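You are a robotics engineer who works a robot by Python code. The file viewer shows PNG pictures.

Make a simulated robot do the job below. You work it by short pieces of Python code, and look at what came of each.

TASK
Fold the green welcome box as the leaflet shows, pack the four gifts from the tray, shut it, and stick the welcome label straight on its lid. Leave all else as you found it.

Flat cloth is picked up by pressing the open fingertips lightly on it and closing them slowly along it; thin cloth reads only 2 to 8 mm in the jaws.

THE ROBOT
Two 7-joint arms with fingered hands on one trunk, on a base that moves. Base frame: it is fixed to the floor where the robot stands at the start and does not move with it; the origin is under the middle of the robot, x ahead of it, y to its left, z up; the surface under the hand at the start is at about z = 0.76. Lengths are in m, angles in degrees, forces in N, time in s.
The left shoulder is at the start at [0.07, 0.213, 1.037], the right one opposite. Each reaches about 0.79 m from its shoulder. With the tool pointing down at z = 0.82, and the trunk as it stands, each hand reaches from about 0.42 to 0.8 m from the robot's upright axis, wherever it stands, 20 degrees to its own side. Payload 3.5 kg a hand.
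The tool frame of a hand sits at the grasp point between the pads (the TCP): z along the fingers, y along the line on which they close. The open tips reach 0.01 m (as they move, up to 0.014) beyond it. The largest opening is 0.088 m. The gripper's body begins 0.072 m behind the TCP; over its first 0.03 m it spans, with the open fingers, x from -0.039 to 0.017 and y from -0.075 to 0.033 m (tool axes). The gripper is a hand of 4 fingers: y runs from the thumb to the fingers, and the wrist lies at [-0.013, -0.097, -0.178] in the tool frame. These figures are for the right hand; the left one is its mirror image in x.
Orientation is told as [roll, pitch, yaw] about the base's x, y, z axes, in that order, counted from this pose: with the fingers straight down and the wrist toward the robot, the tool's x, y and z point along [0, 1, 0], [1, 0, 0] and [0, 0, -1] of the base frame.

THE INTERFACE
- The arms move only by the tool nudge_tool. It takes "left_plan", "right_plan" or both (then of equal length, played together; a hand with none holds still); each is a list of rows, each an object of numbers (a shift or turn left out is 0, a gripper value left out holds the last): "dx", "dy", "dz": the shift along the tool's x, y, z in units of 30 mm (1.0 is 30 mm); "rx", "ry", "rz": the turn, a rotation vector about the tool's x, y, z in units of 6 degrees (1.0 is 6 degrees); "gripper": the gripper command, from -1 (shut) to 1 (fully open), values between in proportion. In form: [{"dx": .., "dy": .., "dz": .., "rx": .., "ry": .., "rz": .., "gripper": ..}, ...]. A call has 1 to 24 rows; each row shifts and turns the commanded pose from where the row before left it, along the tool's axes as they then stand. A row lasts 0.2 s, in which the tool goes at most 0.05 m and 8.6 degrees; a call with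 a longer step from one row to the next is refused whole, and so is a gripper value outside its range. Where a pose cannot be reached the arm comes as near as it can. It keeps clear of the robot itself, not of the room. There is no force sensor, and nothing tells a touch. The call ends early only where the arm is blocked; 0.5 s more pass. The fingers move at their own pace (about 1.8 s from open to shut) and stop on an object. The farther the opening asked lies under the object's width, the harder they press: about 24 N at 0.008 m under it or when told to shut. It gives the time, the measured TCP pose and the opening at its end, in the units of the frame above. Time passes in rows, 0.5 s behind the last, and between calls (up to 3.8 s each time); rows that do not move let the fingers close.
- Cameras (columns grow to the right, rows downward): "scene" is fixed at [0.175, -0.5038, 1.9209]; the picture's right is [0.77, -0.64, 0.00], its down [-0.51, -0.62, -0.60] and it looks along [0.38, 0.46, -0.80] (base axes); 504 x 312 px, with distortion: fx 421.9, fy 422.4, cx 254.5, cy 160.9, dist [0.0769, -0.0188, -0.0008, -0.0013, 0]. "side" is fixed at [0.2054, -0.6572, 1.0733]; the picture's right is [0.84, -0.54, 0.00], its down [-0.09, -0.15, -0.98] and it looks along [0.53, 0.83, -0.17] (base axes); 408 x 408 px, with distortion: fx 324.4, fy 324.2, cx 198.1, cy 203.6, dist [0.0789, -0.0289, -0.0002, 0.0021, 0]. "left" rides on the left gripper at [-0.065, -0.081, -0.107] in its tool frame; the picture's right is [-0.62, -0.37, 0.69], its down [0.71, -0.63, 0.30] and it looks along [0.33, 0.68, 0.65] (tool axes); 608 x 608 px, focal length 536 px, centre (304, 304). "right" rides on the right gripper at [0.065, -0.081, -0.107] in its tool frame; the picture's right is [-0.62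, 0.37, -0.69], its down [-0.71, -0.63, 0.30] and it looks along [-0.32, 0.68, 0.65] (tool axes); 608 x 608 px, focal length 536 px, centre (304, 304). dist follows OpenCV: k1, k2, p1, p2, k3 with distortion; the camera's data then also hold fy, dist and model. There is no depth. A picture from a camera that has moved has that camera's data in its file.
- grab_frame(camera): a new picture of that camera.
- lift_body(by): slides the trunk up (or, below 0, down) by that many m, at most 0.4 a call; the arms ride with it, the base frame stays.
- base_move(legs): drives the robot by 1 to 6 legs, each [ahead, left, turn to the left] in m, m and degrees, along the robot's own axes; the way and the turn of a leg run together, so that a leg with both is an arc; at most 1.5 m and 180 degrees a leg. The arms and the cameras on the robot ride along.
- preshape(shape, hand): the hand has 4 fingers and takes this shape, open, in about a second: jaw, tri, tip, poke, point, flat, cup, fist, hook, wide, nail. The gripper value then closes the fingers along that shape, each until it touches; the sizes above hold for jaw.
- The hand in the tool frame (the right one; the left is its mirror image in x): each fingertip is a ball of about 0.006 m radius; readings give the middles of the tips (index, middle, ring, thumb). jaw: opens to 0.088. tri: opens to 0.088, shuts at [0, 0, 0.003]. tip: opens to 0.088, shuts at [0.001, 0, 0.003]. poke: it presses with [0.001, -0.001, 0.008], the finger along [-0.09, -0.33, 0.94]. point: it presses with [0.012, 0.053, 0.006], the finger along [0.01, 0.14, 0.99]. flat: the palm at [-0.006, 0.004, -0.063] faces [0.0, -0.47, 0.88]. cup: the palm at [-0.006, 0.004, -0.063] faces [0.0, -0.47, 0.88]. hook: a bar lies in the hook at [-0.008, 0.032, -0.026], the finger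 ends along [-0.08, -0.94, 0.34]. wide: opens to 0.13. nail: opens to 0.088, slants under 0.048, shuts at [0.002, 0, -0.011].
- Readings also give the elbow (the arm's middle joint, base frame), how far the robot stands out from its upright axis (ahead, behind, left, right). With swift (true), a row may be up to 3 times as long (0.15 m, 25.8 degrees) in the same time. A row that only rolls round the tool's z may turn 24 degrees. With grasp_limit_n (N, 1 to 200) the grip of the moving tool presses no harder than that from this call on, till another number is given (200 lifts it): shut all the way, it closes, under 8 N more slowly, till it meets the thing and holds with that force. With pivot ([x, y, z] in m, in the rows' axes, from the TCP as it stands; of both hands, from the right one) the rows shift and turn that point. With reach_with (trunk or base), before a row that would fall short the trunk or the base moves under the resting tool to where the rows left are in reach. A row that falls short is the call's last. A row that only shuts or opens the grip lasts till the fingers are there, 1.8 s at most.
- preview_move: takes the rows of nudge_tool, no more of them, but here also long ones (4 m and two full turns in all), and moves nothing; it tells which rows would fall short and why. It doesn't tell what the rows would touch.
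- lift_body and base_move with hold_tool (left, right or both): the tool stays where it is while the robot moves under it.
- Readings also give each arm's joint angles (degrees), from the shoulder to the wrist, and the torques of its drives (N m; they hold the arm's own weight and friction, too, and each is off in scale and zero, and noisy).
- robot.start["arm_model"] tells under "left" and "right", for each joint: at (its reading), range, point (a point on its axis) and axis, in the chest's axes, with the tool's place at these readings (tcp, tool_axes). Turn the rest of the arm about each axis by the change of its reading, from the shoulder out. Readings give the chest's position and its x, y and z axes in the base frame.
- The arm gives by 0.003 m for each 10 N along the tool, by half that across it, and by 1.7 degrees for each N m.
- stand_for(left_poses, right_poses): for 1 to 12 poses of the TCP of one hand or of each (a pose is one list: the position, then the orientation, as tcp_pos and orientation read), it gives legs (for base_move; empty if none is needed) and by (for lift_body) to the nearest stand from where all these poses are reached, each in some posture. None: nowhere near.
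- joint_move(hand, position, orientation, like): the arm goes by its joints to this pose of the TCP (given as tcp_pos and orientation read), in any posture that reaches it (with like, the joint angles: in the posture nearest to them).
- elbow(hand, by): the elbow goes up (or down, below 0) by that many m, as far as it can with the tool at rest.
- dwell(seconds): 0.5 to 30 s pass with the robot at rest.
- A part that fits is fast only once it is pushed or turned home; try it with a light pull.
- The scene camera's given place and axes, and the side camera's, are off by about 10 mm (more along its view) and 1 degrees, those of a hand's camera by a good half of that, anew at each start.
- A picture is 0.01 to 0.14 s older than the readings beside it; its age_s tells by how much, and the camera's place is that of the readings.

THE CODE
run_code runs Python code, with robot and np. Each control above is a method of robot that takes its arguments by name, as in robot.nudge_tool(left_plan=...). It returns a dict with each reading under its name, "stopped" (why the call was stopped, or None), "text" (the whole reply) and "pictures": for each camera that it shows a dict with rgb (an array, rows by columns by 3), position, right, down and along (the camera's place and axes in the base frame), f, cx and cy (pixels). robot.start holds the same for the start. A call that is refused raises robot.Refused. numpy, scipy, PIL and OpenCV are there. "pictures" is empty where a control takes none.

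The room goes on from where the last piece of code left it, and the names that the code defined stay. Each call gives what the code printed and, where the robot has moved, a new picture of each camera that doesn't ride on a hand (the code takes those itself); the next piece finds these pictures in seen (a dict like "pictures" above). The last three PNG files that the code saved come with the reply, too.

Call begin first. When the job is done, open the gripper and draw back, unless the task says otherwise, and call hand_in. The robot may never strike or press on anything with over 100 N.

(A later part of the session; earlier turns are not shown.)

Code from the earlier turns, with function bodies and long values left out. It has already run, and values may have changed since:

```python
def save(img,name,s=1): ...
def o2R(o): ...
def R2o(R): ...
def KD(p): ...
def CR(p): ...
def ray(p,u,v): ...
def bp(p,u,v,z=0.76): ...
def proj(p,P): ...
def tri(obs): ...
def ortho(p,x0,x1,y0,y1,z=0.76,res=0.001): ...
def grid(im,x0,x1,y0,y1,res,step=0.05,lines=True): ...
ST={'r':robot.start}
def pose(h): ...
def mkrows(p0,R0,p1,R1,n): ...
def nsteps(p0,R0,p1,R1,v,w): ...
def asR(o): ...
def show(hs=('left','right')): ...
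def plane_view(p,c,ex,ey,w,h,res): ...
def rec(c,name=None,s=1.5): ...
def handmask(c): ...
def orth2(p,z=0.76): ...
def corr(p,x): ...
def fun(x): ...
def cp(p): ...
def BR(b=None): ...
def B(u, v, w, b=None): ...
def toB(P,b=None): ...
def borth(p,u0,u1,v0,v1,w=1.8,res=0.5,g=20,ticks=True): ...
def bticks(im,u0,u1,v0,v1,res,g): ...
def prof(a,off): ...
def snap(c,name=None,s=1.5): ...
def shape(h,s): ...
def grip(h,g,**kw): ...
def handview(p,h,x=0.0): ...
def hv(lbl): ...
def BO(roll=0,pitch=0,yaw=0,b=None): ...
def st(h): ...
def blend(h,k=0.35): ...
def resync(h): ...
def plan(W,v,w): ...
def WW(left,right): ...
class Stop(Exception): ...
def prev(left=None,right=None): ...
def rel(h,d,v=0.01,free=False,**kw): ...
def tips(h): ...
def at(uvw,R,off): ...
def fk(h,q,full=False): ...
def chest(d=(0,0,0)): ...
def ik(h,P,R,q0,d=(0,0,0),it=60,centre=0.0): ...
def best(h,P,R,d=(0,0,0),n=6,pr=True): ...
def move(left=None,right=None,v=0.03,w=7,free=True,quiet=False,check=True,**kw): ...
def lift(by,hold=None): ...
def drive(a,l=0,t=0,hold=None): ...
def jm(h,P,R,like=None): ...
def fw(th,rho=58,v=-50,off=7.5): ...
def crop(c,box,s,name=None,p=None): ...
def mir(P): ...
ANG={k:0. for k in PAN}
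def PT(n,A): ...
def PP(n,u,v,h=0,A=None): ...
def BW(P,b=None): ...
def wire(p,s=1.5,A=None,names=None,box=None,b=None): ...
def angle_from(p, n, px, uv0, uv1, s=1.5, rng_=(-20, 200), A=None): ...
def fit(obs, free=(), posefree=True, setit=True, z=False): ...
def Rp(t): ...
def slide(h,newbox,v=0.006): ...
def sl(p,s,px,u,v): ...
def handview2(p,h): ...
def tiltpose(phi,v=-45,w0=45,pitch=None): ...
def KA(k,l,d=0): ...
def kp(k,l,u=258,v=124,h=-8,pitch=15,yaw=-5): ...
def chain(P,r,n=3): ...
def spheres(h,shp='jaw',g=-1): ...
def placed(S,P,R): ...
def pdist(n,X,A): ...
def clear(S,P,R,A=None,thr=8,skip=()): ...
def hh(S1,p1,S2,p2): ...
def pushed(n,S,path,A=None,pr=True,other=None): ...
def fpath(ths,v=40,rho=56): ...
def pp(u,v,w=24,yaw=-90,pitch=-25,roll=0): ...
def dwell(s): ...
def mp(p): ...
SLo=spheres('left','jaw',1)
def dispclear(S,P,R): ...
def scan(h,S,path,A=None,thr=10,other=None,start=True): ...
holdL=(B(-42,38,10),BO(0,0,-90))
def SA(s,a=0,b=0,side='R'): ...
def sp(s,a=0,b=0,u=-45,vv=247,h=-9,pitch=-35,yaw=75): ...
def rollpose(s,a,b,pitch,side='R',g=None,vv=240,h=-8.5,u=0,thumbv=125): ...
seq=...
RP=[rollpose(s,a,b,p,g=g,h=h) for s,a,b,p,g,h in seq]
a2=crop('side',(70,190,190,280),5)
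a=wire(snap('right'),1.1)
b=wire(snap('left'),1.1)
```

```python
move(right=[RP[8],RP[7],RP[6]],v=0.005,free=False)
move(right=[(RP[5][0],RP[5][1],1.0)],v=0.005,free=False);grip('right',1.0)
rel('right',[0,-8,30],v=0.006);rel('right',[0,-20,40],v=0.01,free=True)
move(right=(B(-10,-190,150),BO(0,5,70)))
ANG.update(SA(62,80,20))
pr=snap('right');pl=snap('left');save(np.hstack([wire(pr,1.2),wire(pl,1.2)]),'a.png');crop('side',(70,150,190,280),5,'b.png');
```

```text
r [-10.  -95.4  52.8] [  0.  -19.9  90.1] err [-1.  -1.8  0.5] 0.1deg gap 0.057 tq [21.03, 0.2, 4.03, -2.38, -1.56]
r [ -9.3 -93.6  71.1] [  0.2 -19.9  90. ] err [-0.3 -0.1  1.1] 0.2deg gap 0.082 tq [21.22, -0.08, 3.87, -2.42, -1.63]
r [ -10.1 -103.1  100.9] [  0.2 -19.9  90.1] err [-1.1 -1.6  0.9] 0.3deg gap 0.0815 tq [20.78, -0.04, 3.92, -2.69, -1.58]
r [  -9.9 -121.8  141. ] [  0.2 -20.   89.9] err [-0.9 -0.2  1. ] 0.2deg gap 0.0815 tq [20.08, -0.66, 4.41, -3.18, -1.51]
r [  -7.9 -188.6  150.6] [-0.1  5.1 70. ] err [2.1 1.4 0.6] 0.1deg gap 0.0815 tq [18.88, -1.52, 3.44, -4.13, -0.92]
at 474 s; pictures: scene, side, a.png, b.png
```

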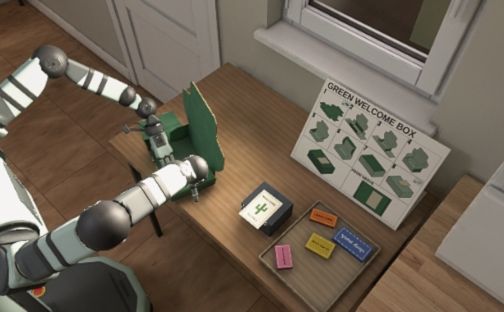

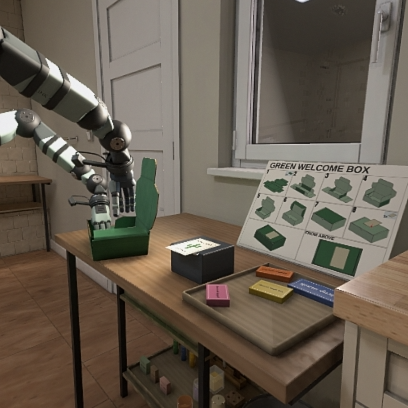

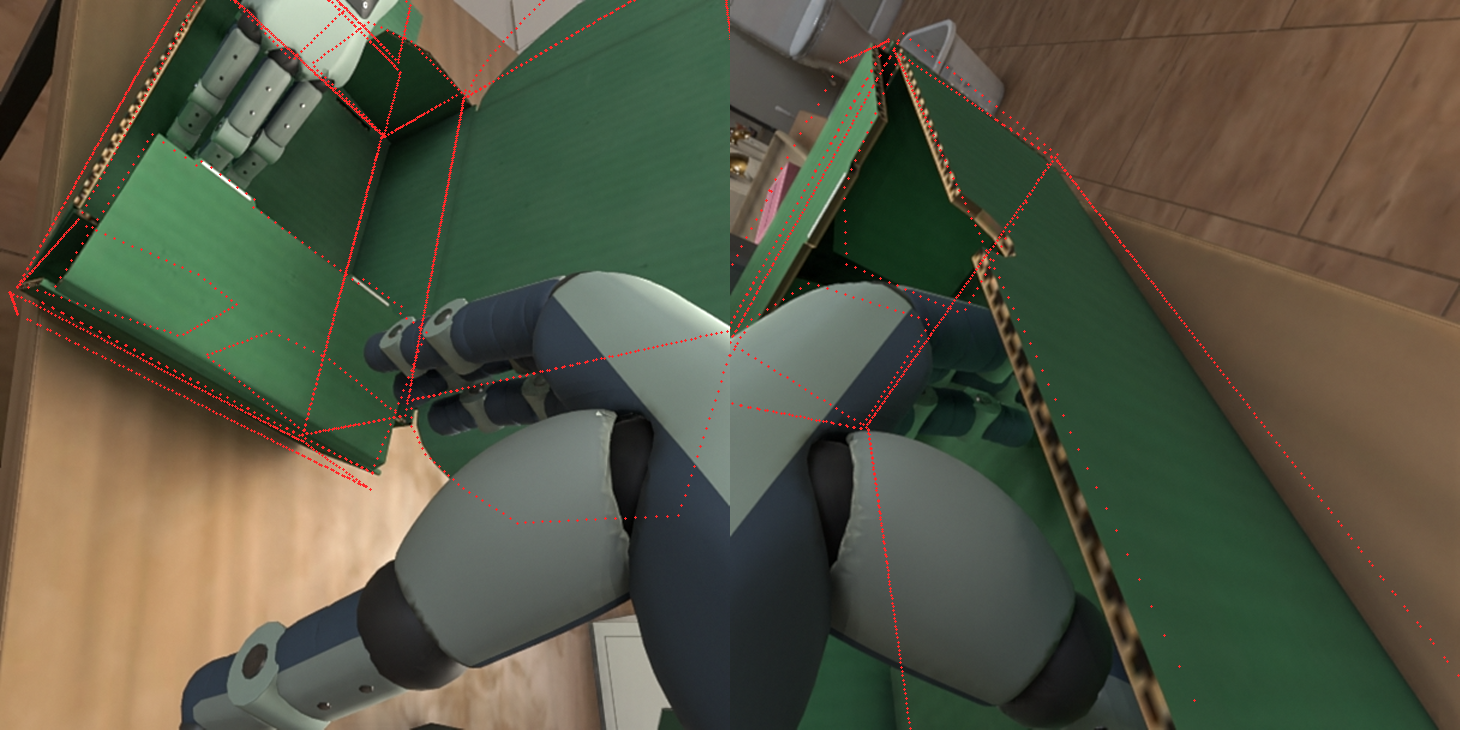

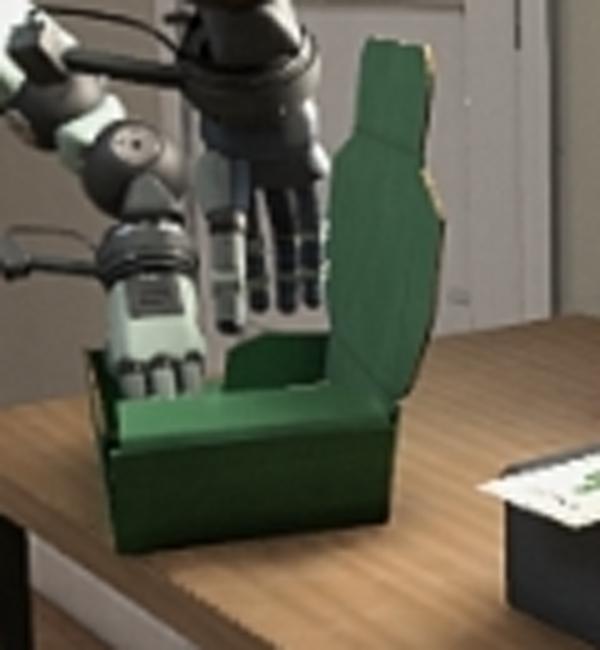

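```python
ANG.update(SA(66,80,19));ANG['K']=82;ANG['eFR']=103
gg=0.4;S_=spheres('right','jaw',gg);fo=[-0.009,0.0368,0.003]
def ep(v,w,p=35): return at((-2,v,w),BO(0,p,90),fo)+(gg,)
path=[ep(-48,130,25),ep(-52,80),ep(-62,45),ep(-80,36),ep(-92,36),ep(-107,36)]
for p_ in path: print(toB(p_[0]).round(),clear(S_,*p_[:2],thr=6),hh(S_,p_,SLo,holdL))
prev(right=path)
```

```text
[-11. -80. 148.] [] (66, 'index', 'palm')
[-11. -80. 104.] [] (35, 'mid', 'palm')
[-11. -90.  69.] [] (28, 'mid', 'ring')
[ -11. -108.   60.] ['sR/thumb 4', 'IR/thumb 4'] (39, 'mid', 'ring')
[ -11. -120.   60.] ['eFR/mid -1', 'IR/index -2'] (50, 'mid', 'ring')
[ -11. -135.   60.] ['eFR/index -7', 'eKR/ring -6', 'IR/ring -9'] (64, 'mid', 'ring')
every row is in reach
right fingertips at the last pose, as now bent (base frame): [[0.484, 0.218, 0.788], [0.498, 0.215, 0.787], [0.512, 0.215, 0.789], [0.475, 0.137, 0.846]]
at 476 s; pictures: scene, side
```

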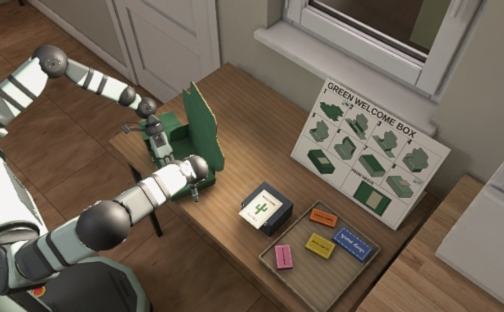

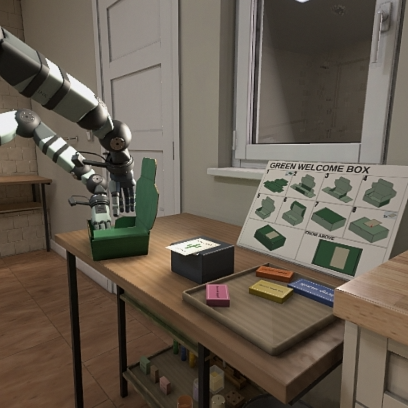

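```python
move(right=path[0]);move(right=path[1:4],v=0.008,free=False)
move(right=[path[4],ep(-108.5,36)],v=0.003,free=False);dwell(1.5);print(tips('right'))
a=wire(snap('left'),1.1,names=['base','F','eFR','eKR'])
move(right=[path[4],path[3],path[2],path[1],path[0]],v=0.008,free=False)
ANG['eFR']=90;ANG['eKR']=90
b=wire(snap('left'),1.1,names=['base','F','eFR','eKR']);save(np.hstack([a,b]),'a.png');save(wire(snap('right'),1.1),'b.png')
```

```text
r [-11.1 -77.7 150. ] [-0.1 25.  90.2] err [-0.1  2.4  1.7] 0.2deg gap 0.0629 tq [21.89, 3.0, 1.65, -4.57, -0.61]
r [ -12.5 -110.4   58.5] [-0.2 34.9 90.2] err [-1.5 -1.9 -1.1] 0.4deg gap 0.0634 tq [22.1, 2.87, 1.3, -4.31, -0.28]
r [ -13.2 -137.3   59.1] [-0.2 34.8 90.1] err [-2.2 -0.4 -0.5] 0.3deg gap 0.0636 tq [21.91, 2.68, 0.1, -3.72, 0.42]
[[ -18.9 -108.    34.8]
 [  -5.1 -108.8   35. ]
 [   9.2 -106.8   37.2]
 [ -13.5 -169.6   78.4]]
r [-11.4 -80.7 148.5] [-0.1 25.1 89.8] err [-0.4 -0.6  0.2] 0.2deg gap 0.0621 tq [20.62, 2.84, 2.24, -4.54, -0.31]
at 494 s; pictures: scene, side, a.png, b.png
```

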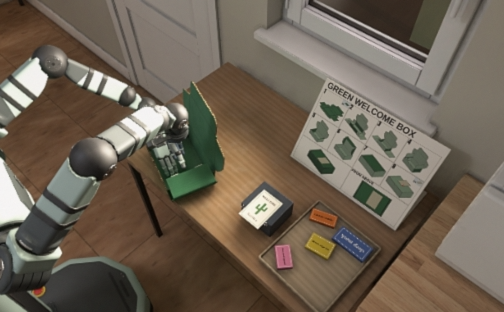

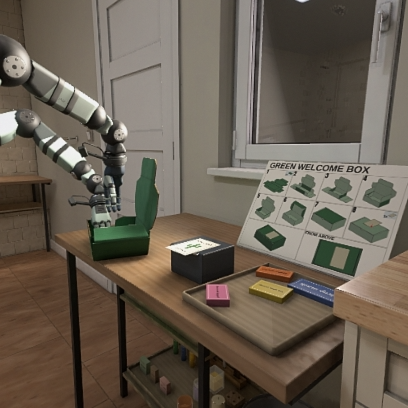

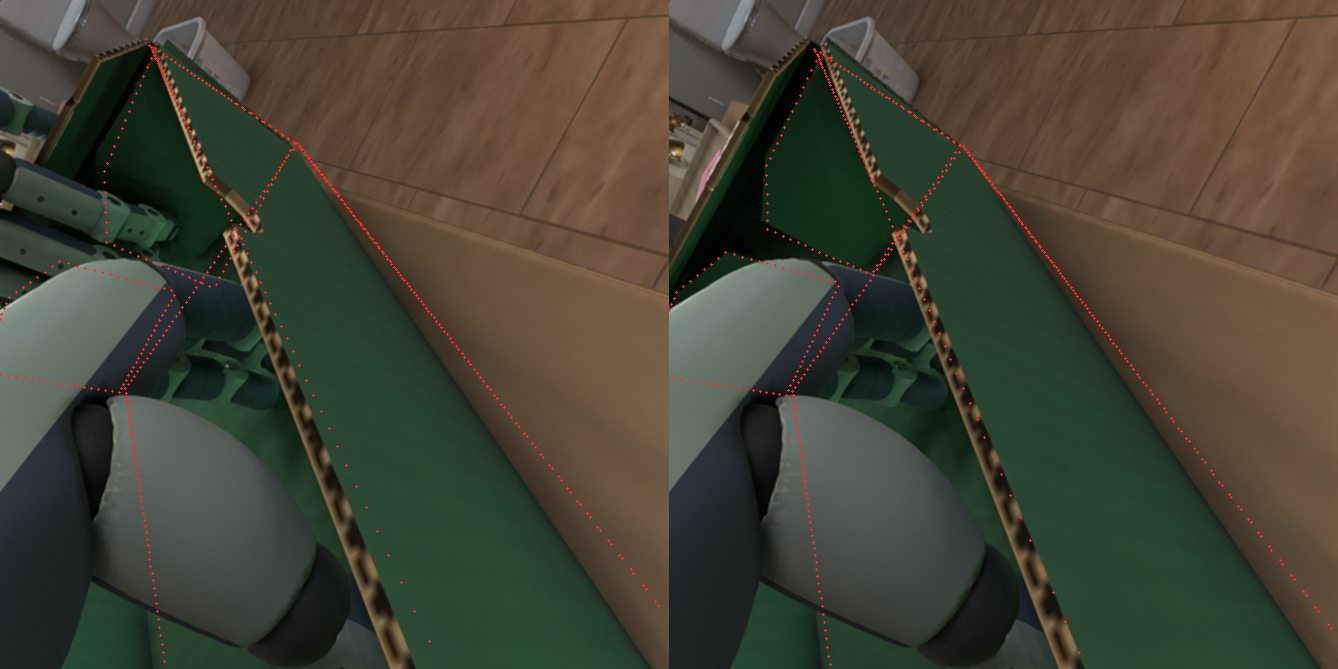

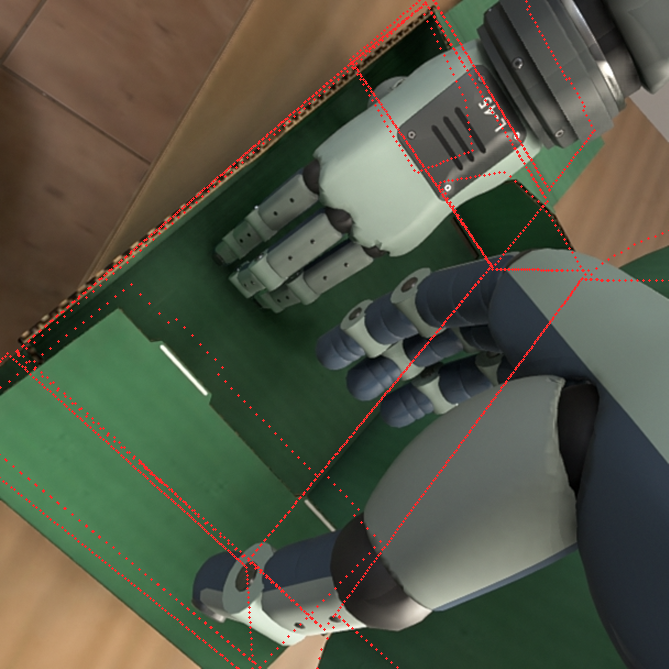

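```python
move(right=[(B(-10,-130,165),BO(0,5,85)),(B(-10,-215,125),BO(0,-25,80),0.3)])
ANG.update(SA(58,78,17))
pr=snap('right');save(wire(pr,1.6),'a.png')
```

```text
r [ -10.2 -216.8  125.8] [ -0.1 -25.   79.8] err [-0.2 -1.8  0.8] 0.3deg gap 0.058 tq [16.96, -2.54, 4.3, -2.52, -1.65]
at 498 s; pictures: scene, side, a.png
```

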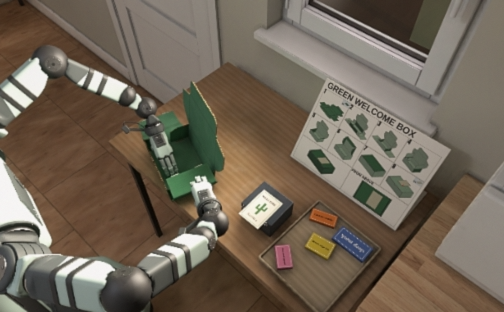

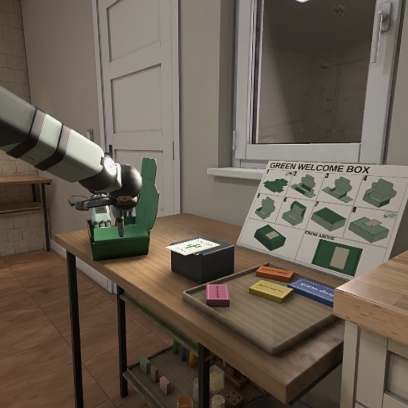

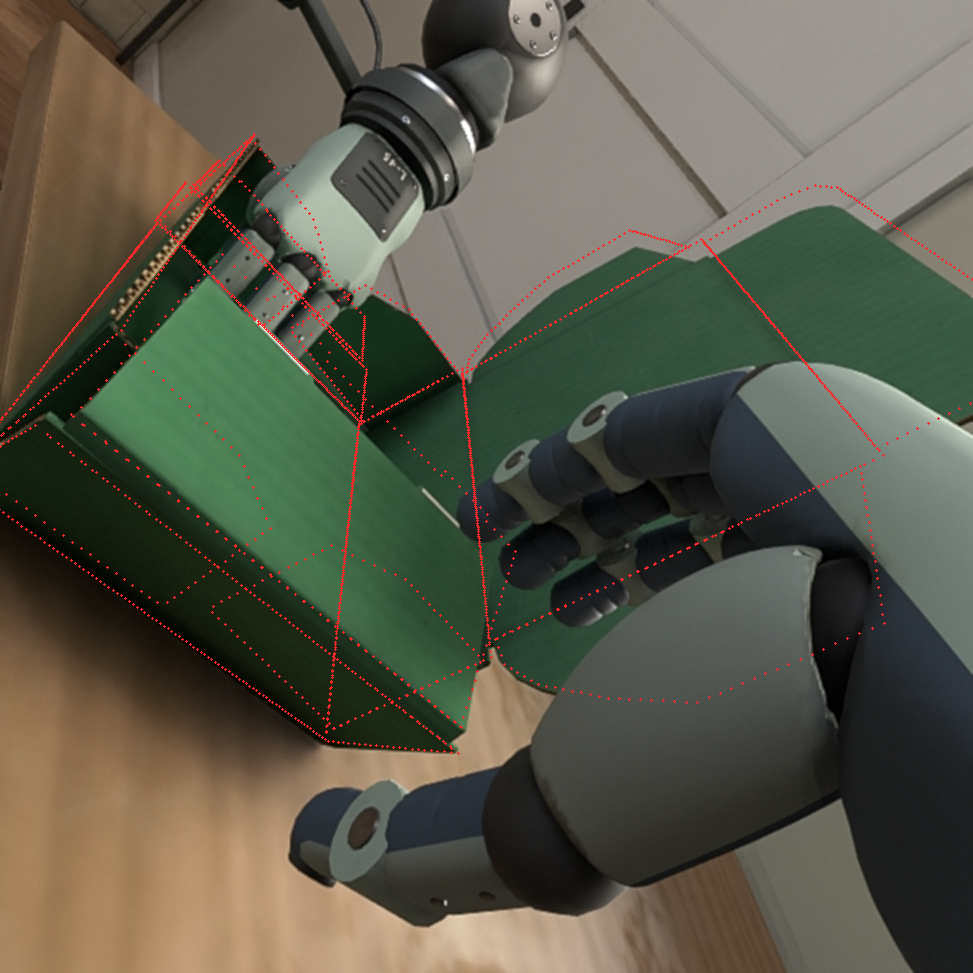

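```python
def thp(s,rho=52,pitch=-35,g=1.0,side='R',h=-8.5,u=-9):
    sg=-1 if side=='R' else 1
    yt=(44*(g+1)+12)/2
    return at(PP('S'+side,u,sg*(115.5+rho),h,SA(s,0,0,side)),BO(0,pitch,-sg*90),[0,-yt/1000,0.002])+(g,)
TP=[thp(48,55,h=-14),thp(58,55,h=-10),thp(70),thp(80),thp(89),thp(90,53,-28,0.6,h=-9.5)]
for s,p_ in zip((58,58,70,80,89,90),TP):
    S_=spheres('right','jaw',p_[2]);print(toB(p_[0]).round(),clear(S_,*p_[:2],A=SA(s,78,17),thr=6),hh(S_,p_,SLo,holdL),dispclear(S_,*p_[:2]))
grip('right',1.0)
move(right=(TP[0][0]+[0,0,0.04],TP[0][1]));move(right=TP[0],v=0.01)
move(right=TP[1:],v=0.005,free=False)
ANG.update(SA(89,80,17));a=wire(snap('right'),1.1);b=wire(snap('left'),1.1,names=['base','F','eFR','eKR','IR']);save(np.hstack([a,b]),'a.png')
```

```text
[  -9. -123.   63.] ['IR/index -7'] (73, 'index', 'ring') 52
[  -9. -113.   73.] ['SR/thumb -3', 'sR/thumb -3', 'IR/thumb 3'] (70, 'index', 'ring') 60
[  -9. -101.   77.] ['SR/thumb -2', 'sR/thumb -2', 'IR/thumb 5'] (62, 'index', 'palm') 62
[ -9. -93.  81.] ['SR/thumb 1', 'sR/thumb 1'] (56, 'index', 'palm') 65
[ -9. -85.  83.] ['eFR/thumb 6', 'SR/thumb 1', 'sR/thumb 3'] (50, 'index', 'palm') 67
[ -9. -90.  75.] ['eFR/thumb 6', 'SR/thumb 2'] (50, 'index', 'ring') 79
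r [ -11.5 -125.9  102.7] [  0. -35.  90.] err [-2.5 -3.  -0.1] 0.0deg gap 0.083 tq [20.02, -0.45, 4.26, -1.94, -1.64]
r [  -8.  -124.1   65.1] [  0. -35.  90.] err [ 1.  -1.2  2.3] 0.0deg gap 0.0831 tq [21.1, 0.15, 3.35, -2.0, -1.56]
r [ -8.9 -90.3  74. ] [  0.  -28.   89.9] err [ 0.1 -0.7 -1.1] 0.1deg gap 0.0764 tq [21.95, -0.2, 4.33, -1.97, -1.98]
at 512 s; pictures: scene, side, a.png
```

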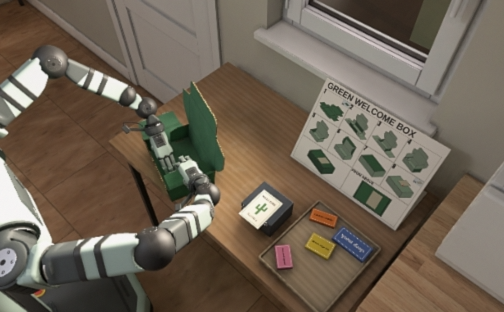

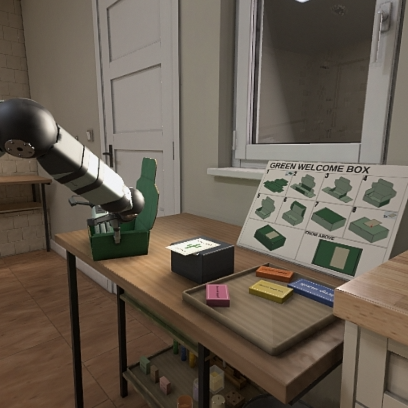

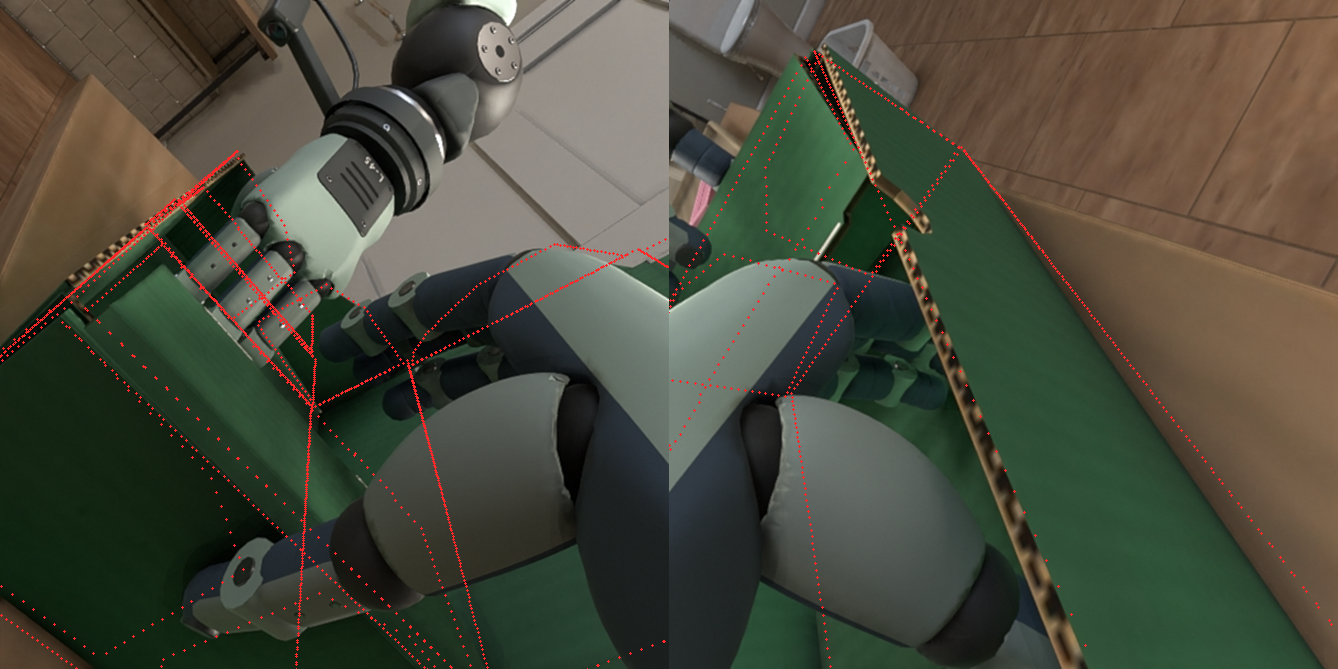

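```python
seq=[(90,90,0,-20,0.26),(90,90,20,-20,0.26),(90,90,40,-15,None),(90,90,52,-11,None),(90,90,62,-8,None),(90,90,72,-4,None),(90,90,82,0,None)]
RP=[rollpose(s,a,b,p,g=g,thumbv=123.5) for s,a,b,p,g in seq]
for i in range(6):
    move(right=RP[i],v=0.004,free=False);print(round(RP[i][2],2),tips('right')[[1,3]].tolist())
    if toB(pose('right')[0])[2]-toB(RP[i][0])[2]>5: break
ANG.update(SA(90,90,70));ANG['K']=85
a=wire(snap('right'),1.1);b=wire(snap('left'),1.1,names=['base','F','IR']);save(np.hstack([a,b]),'a.png');
```

```text
r [ -8.9 -92.5  68.9] [ -0. -20.  90.] err [ 0.1  0.2 -0.9] 0.0deg gap 0.0627 tq [22.45, -0.46, 4.32, -2.24, -2.05]
0.26 [[-0.7, -58.7, 78.6], [-9.2, -125.1, 52.7]]
r [ -9.5 -92.   53.7] [ -0. -20.  90.] err [-0.5  0.7  1.1] 0.0deg gap 0.0497 tq [20.78, -0.75, 4.12, -1.6, -1.65]
0.26 [[-0.3, -62.5, 60.5], [-9.5, -119.8, 40.6]]
r [ -8.8 -94.5  41. ] [ -0.1 -15.1  90.1] err [0.2 1.  0.6] 0.2deg gap 0.0449 tq [21.43, 0.14, 3.52, -2.4, -1.39]
0.08 [[0.2, -65.5, 45.9], [-9.2, -121.8, 30.3]]
r [ -9.5 -98.1  35.4] [  0.1 -11.   90. ] err [-0.5  0.2  0.6] 0.1deg gap 0.0348 tq [20.88, -0.46, 3.66, -1.87, -1.36]
-0.08 [[-0.8, -74.8, 36.6], [-10.0, -121.7, 29.8]]
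r [ -9.3 -99.6  31.2] [ 0.  -8.3 90.1] err [-0.3  1.7  0.4] 0.3deg gap 0.0304 tq [20.2, -0.27, 3.14, -2.57, -1.03]
-0.24 [[-0.3, -78.2, 31.9], [-9.6, -119.8, 26.4]]
r [  -9.8 -105.7   27.1] [ 0.  -3.9 90. ] err [-0.8 -1.  -0.9] 0.1deg gap 0.0229 tq [22.9, -0.29, 3.97, -2.43, -1.79]
-0.41 [[-1.3, -90.4, 24.8], [-9.4, -120.5, 24.1]]
at 521 s; pictures: scene, side, a.png
```

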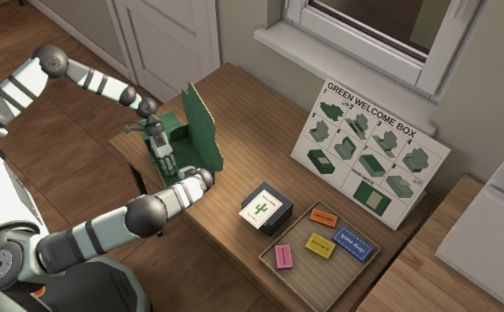

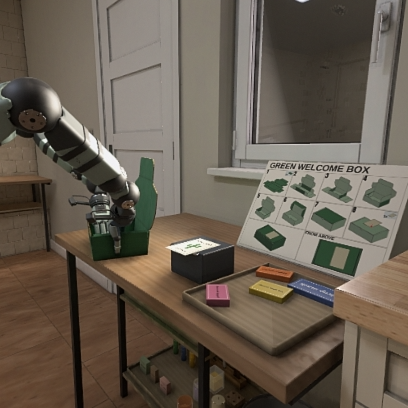

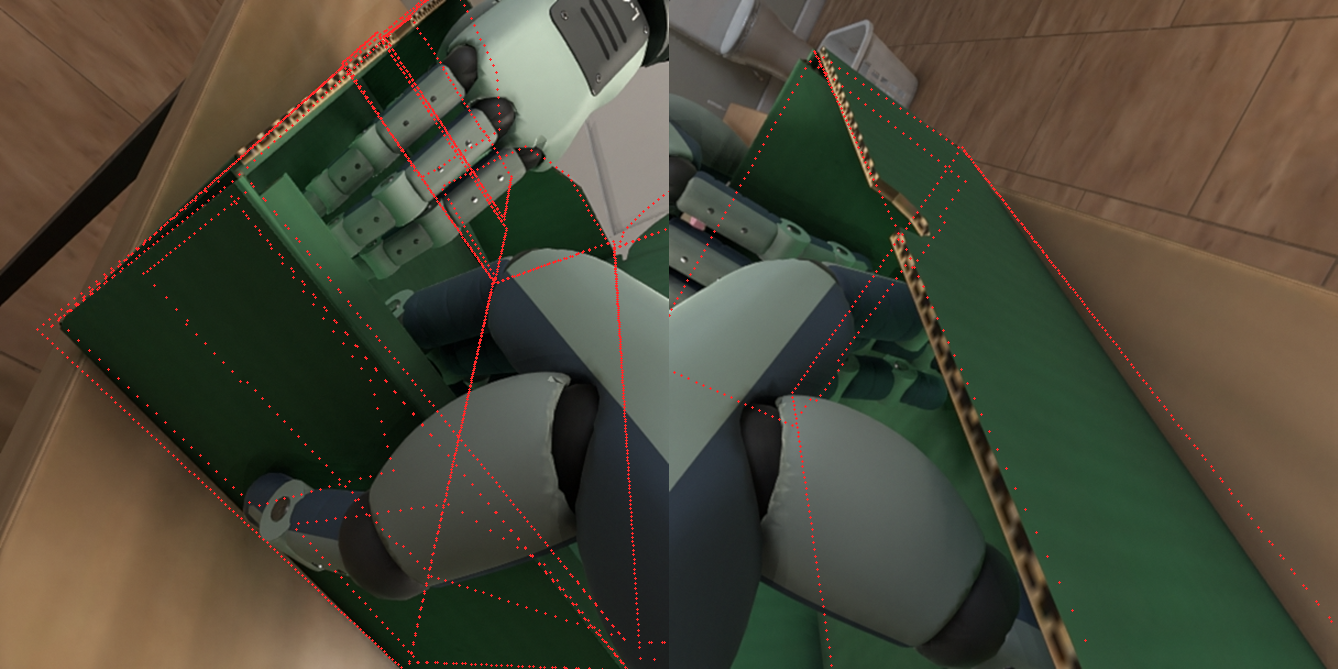

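```python
move(right=(B(-9,-107,23),BO(0,0,90),-0.6),v=0.003,free=False);print(tips('right').tolist())
move(right=(B(-9,-109.5,22),BO(0,0,90)),v=0.003,free=False)
grip('right',-1,grasp_limit_n=15);dwell(1);print(ST['r']['right_finger_gap'],tips('right').tolist())
a=wire(snap('right'),1.1,names=[]);b=wire(snap('left'),1.1,names=[]);save(np.hstack([a,b]),'a.png');
```

```text
r [  -9.  -108.6   23.3] [ 0.1  0.1 89.8] err [-0.  -1.6  0.3] 0.3deg gap 0.0182 tq [22.05, -0.3, 4.29, -2.06, -2.52]
[[-14.1, -100.1, 21.2], [0.1, -99.2, 21.9], [14.3, -88.2, 23.5], [-8.7, -118.3, 21.8]]
r [  -9.9 -107.9   22.2] [ 0.1 -0.2 90. ] err [-0.9  1.6  0.2] 0.2deg gap 0.0184 tq [21.91, 0.85, 2.4, -2.92, -0.83]
0.0108 [[-15.8, -101.3, 19.0], [-1.8, -100.9, 18.9], [11.6, -101.5, 22.0], [-11.3, -117.6, 20.3]]
at 528 s; pictures: scene, side, a.png
```

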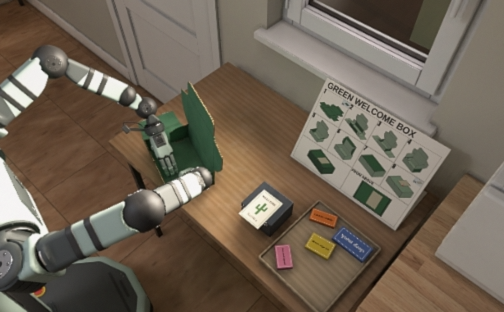

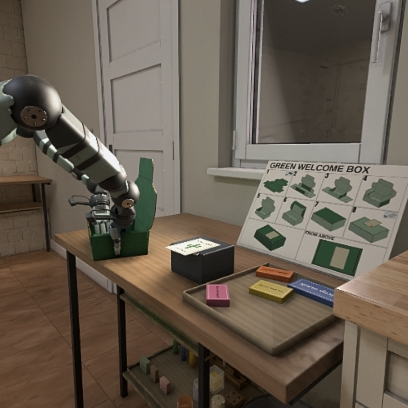

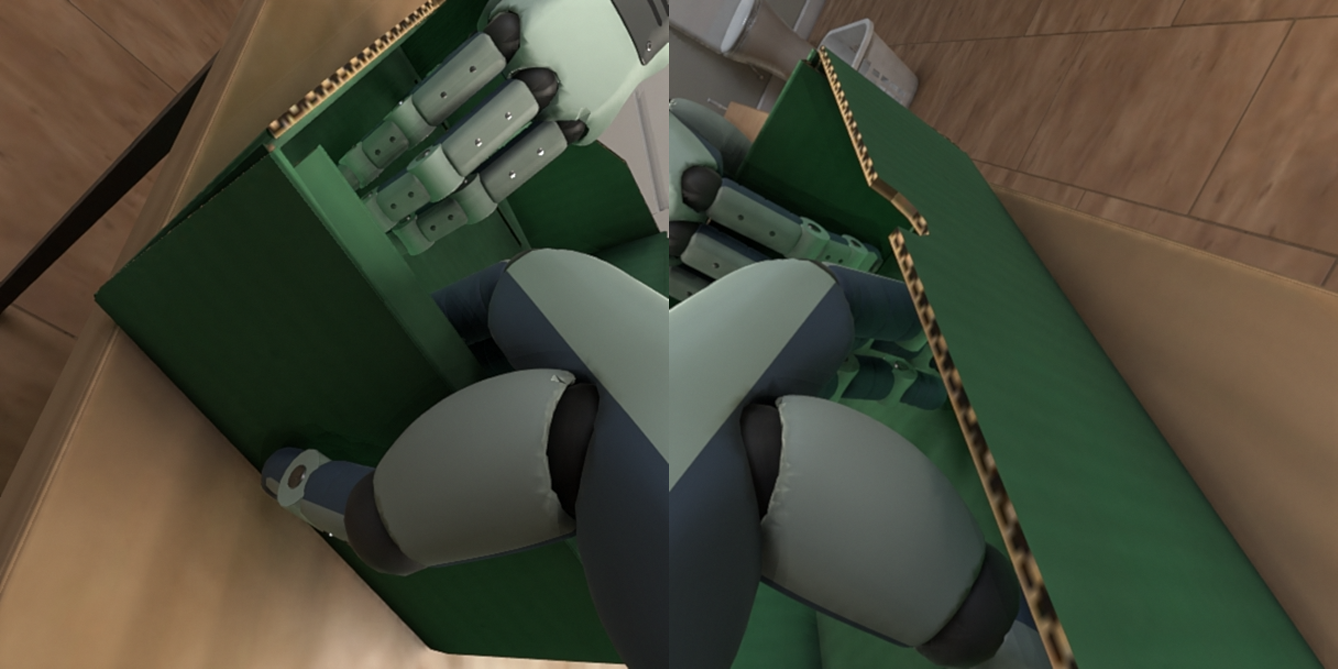

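```python
grip('right',0.2)
rel('right',[0,0,80],v=0.01,free=True)
move(right=(B(-10,-170,150),BO(0,10,70)))
ANG.update(SA(90,90,90))
pr=snap('right');pl=snap('left');save(np.hstack([wire(pr,1.2,names=['base','F','K','lid','SR','IR']),wire(pl,1.2,names=[])]),'a.png');crop('side',(70,150,190,280),5,'b.png');
```

```text
r [  -8.2 -110.6  102. ] [ 0.1 -0.2 90. ] err [ 0.8 -1.1  0. ] 0.2deg gap 0.0533 tq [20.75, -0.13, 3.15, -3.49, -1.24]
r [  -8.2 -167.6  150. ] [-0.1 10.  70.2] err [1.8 2.4 0. ] 0.2deg gap 0.0533 tq [18.84, -0.65, 3.2, -3.84, -0.92]
at 538 s; pictures: scene, side, a.png, b.png
```

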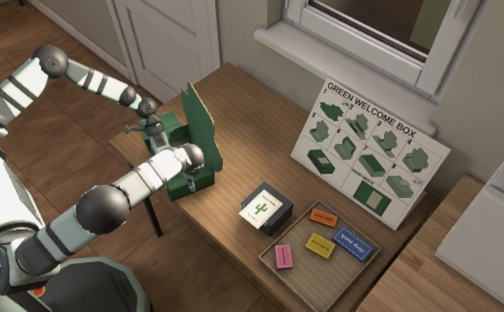

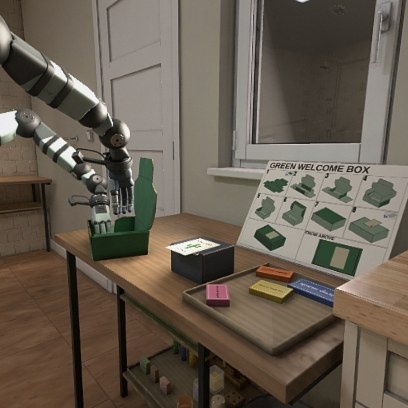

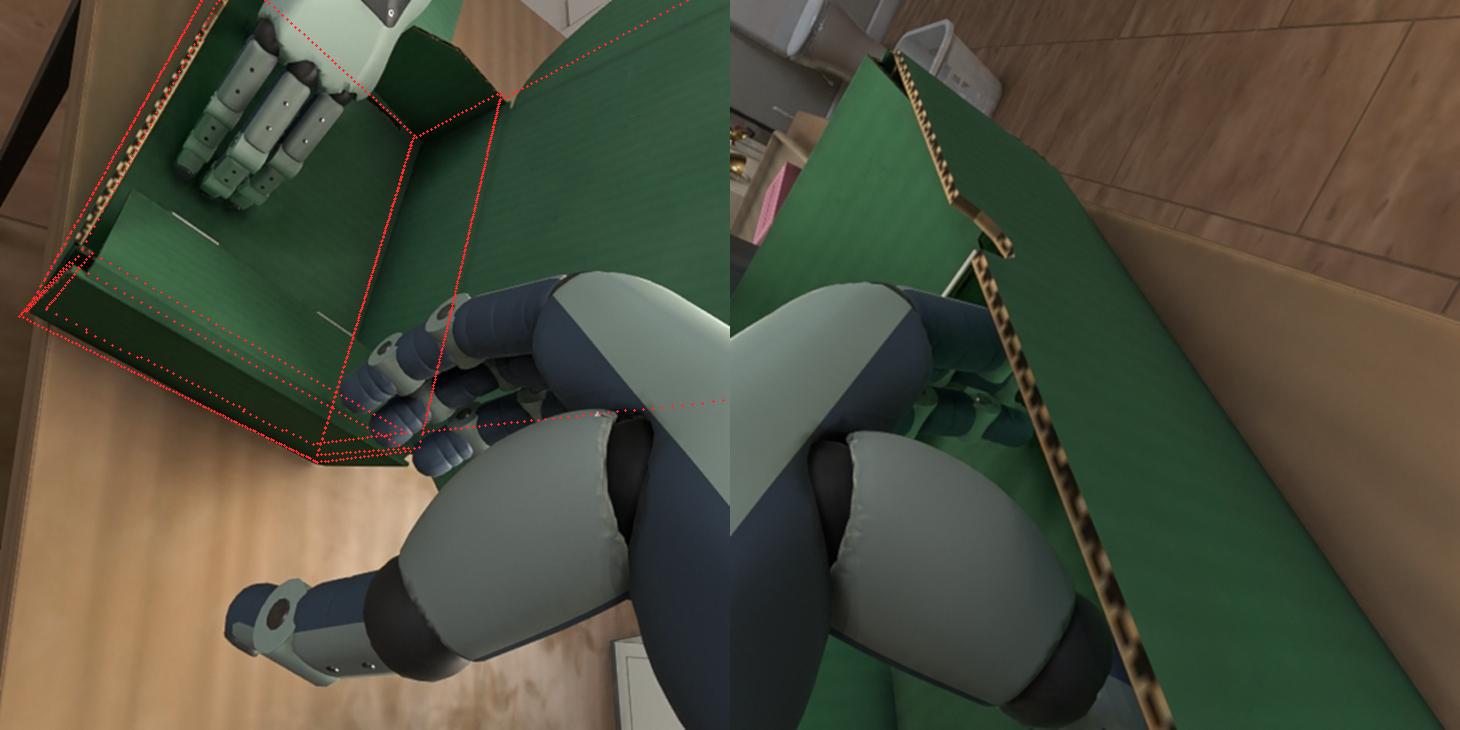

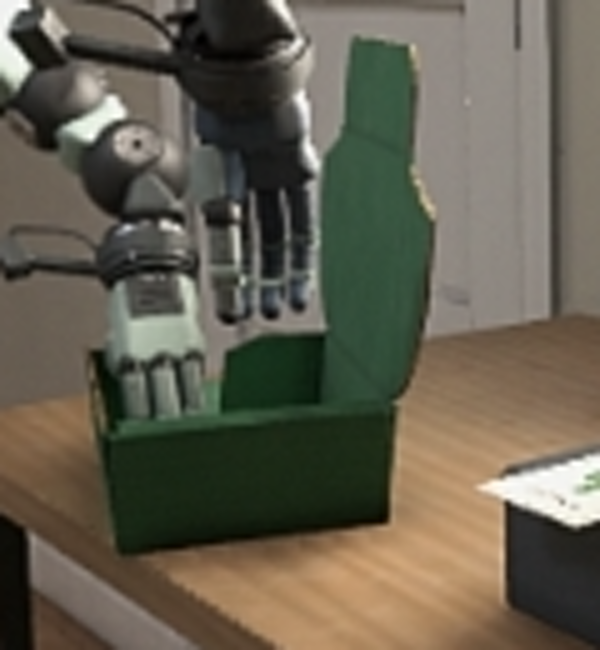

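```python
ANG.update(SA(85,80,65))
save(wire(pr,5,names=['SR','sR','IR','F'],box=(10,140,190,300)),'b.png')
move(right=[(B(-60,-200,130),BO(0,-15,30)),(B(-75,-195,80),BO(0,-25,5))])
pr2=snap('right');save(wire(pr2,1.6,names=['SR','sR','IR','F']),'a.png')
```

```text
r [ -75.7 -193.    79.5] [  0.2 -25.    5.2] err [-0.7  2.  -0.5] 0.3deg gap 0.0533 tq [16.23, 1.43, 0.81, -0.55, 1.24]
at 543 s; pictures: scene, side, b.png, a.png
```

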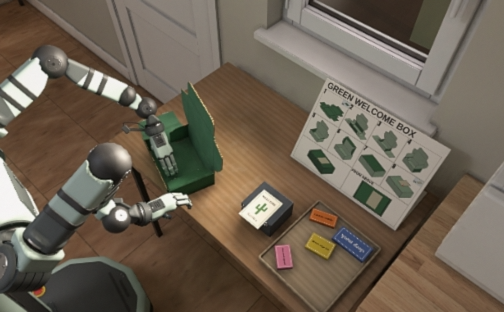

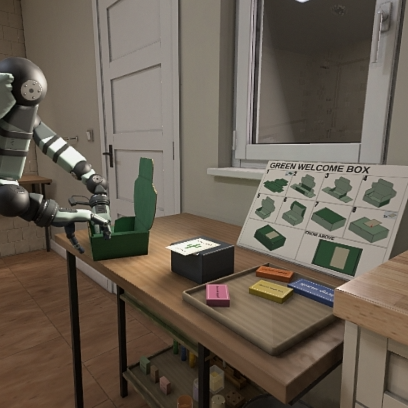

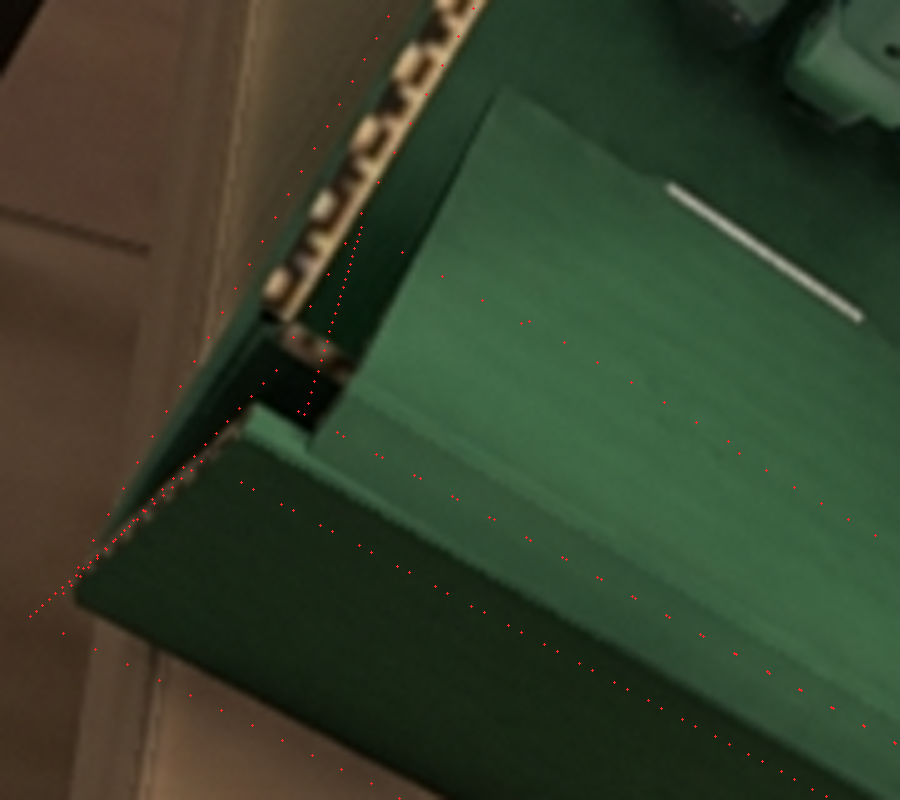

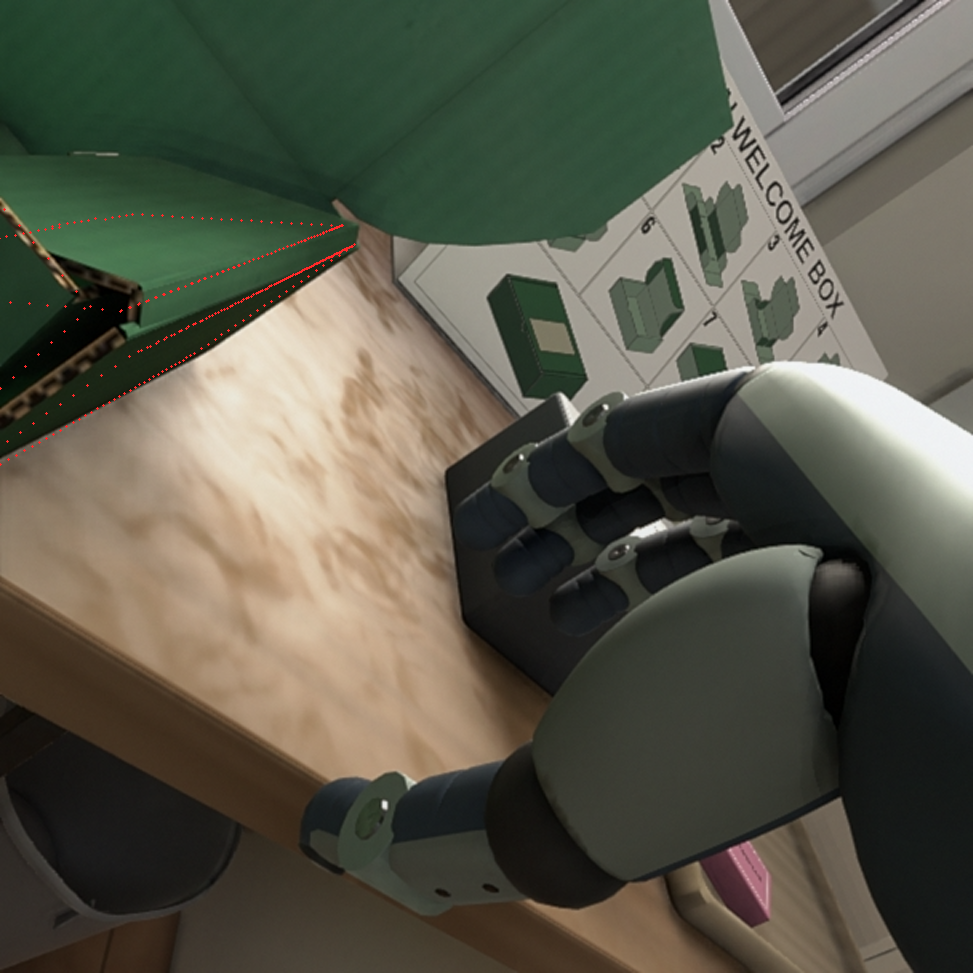

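```python
def uview(p,u,v0,v1,w0,w1,res=0.1,g=5):
    im=plane_view(p,B(u,(v0+v1)/2,(w0+w1)/2),-BR()[:,1],np.array([0,0,1.]),(v1-v0)/1000,(w1-w0)/1000,res/1000)
    im=np.clip((im/255.)**0.7*255,0,255).astype(np.uint8)
    return bticks(im,w0,w1,v0,v1,res,g)
move(right=[(B(-70,-165,100),BO(0,-32,8))])
pr3=snap('right')
save(np.hstack([uview(pr2,-72,-140,-70,25,90),uview(pr3,-72,-140,-70,25,90)]),'a.png')
```

```text
Traceback (most recent call last):
  File "code78", line 6, in <module>
    move(right=[(B(-70,-165,100),BO(0,-32,8))])
    ~~~~^^^^^^^^^^^^^^^^^^^^^^^^^^^^^^^^^^^^^^^
  File "code17", line 9, in move
    if 'fall short' in t: raise Stop('PREVIEW '+t[:420])
                          ^^^^^^^^^^^^^^^^^^^^^^^^^^^^^^
Stop: PREVIEW right hand would fall short: row 2 (row 2: the arm would meet the robot's body; short by 0.013 m and 3.0 degrees; another posture of the arm reaches the last pose; with reach_with the robot looks for a place from which the rows are in reach)
right fingertips at the last pose, as now bent (base frame): [[0.447, 0.164, 0.873], [0.448, 0.15, 0.873], [0.445, 0.136, 0.876], [0.392, 0.16, 0.838]]
at 545 s; pictures: scene, side
```

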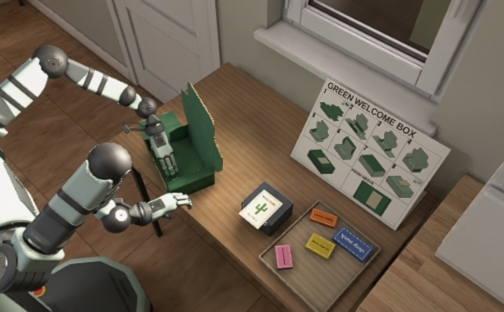

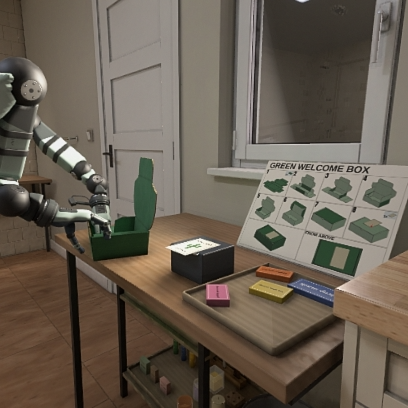

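```python
save(np.hstack([uview(pr2,-72,-140,-70,25,90),uview(pr,-72,-140,-70,25,90)]),'a.png')
z5=lambda x,y:((x/5+10),(y/5+140))
fit([(pr,1,z5(502,88),'IR',(-69,-258.3,-1.2)),(pr,1,z5(76,594),'SR',(-76,-116,-1.2)),(pr,1,z5(256,402),'SR',(-76,-184.5,1.2)),(pr,1,z5(240,438),'SR',(-76,-184.5,-1.2)),(pr,1,z5(352,388),'sR',(-72,-191.3,-1.2)),(pr,1,z5(276,302),'F',(-143,-112,0)),
 (pr2,1.6,(127,338),'SR',(-76,-184.5,-1.2)),(pr2,1.6,(140,287),'sR',(-72,-191.3,-1.2)),(pr2,1.6,(358,228),'sR',(72,-191.3,-1.2)),(pr2,1.6,(76,294),'F',(-143,-112,0)),(pr2,1.6,(150,156),'IR',(69,-258.3,-1.2)),(pr,1.2,(317,463),'SR',(76,-116,-1.2))],free=['SR','sR','IR','F'],setit=False)
```

```text
shift(box frame) [5.1 1.4 0. ] a -11.7 {'SR': np.float64(85.6), 'sR': np.float64(45.1), 'IR': np.float64(86.3), 'F': np.float64(87.1)} res [ 0.2 -0.8 -2.8  2.3  0.3  2.5  0.4  0.5 -1.2  1.6  0.3  4.3 -3.   0.2 -0.5  0.6  0.6 -2.8 -3.6 -2.3 -0.5  0.7  2.5  3.1]
at 545 s; pictures: a.png
```

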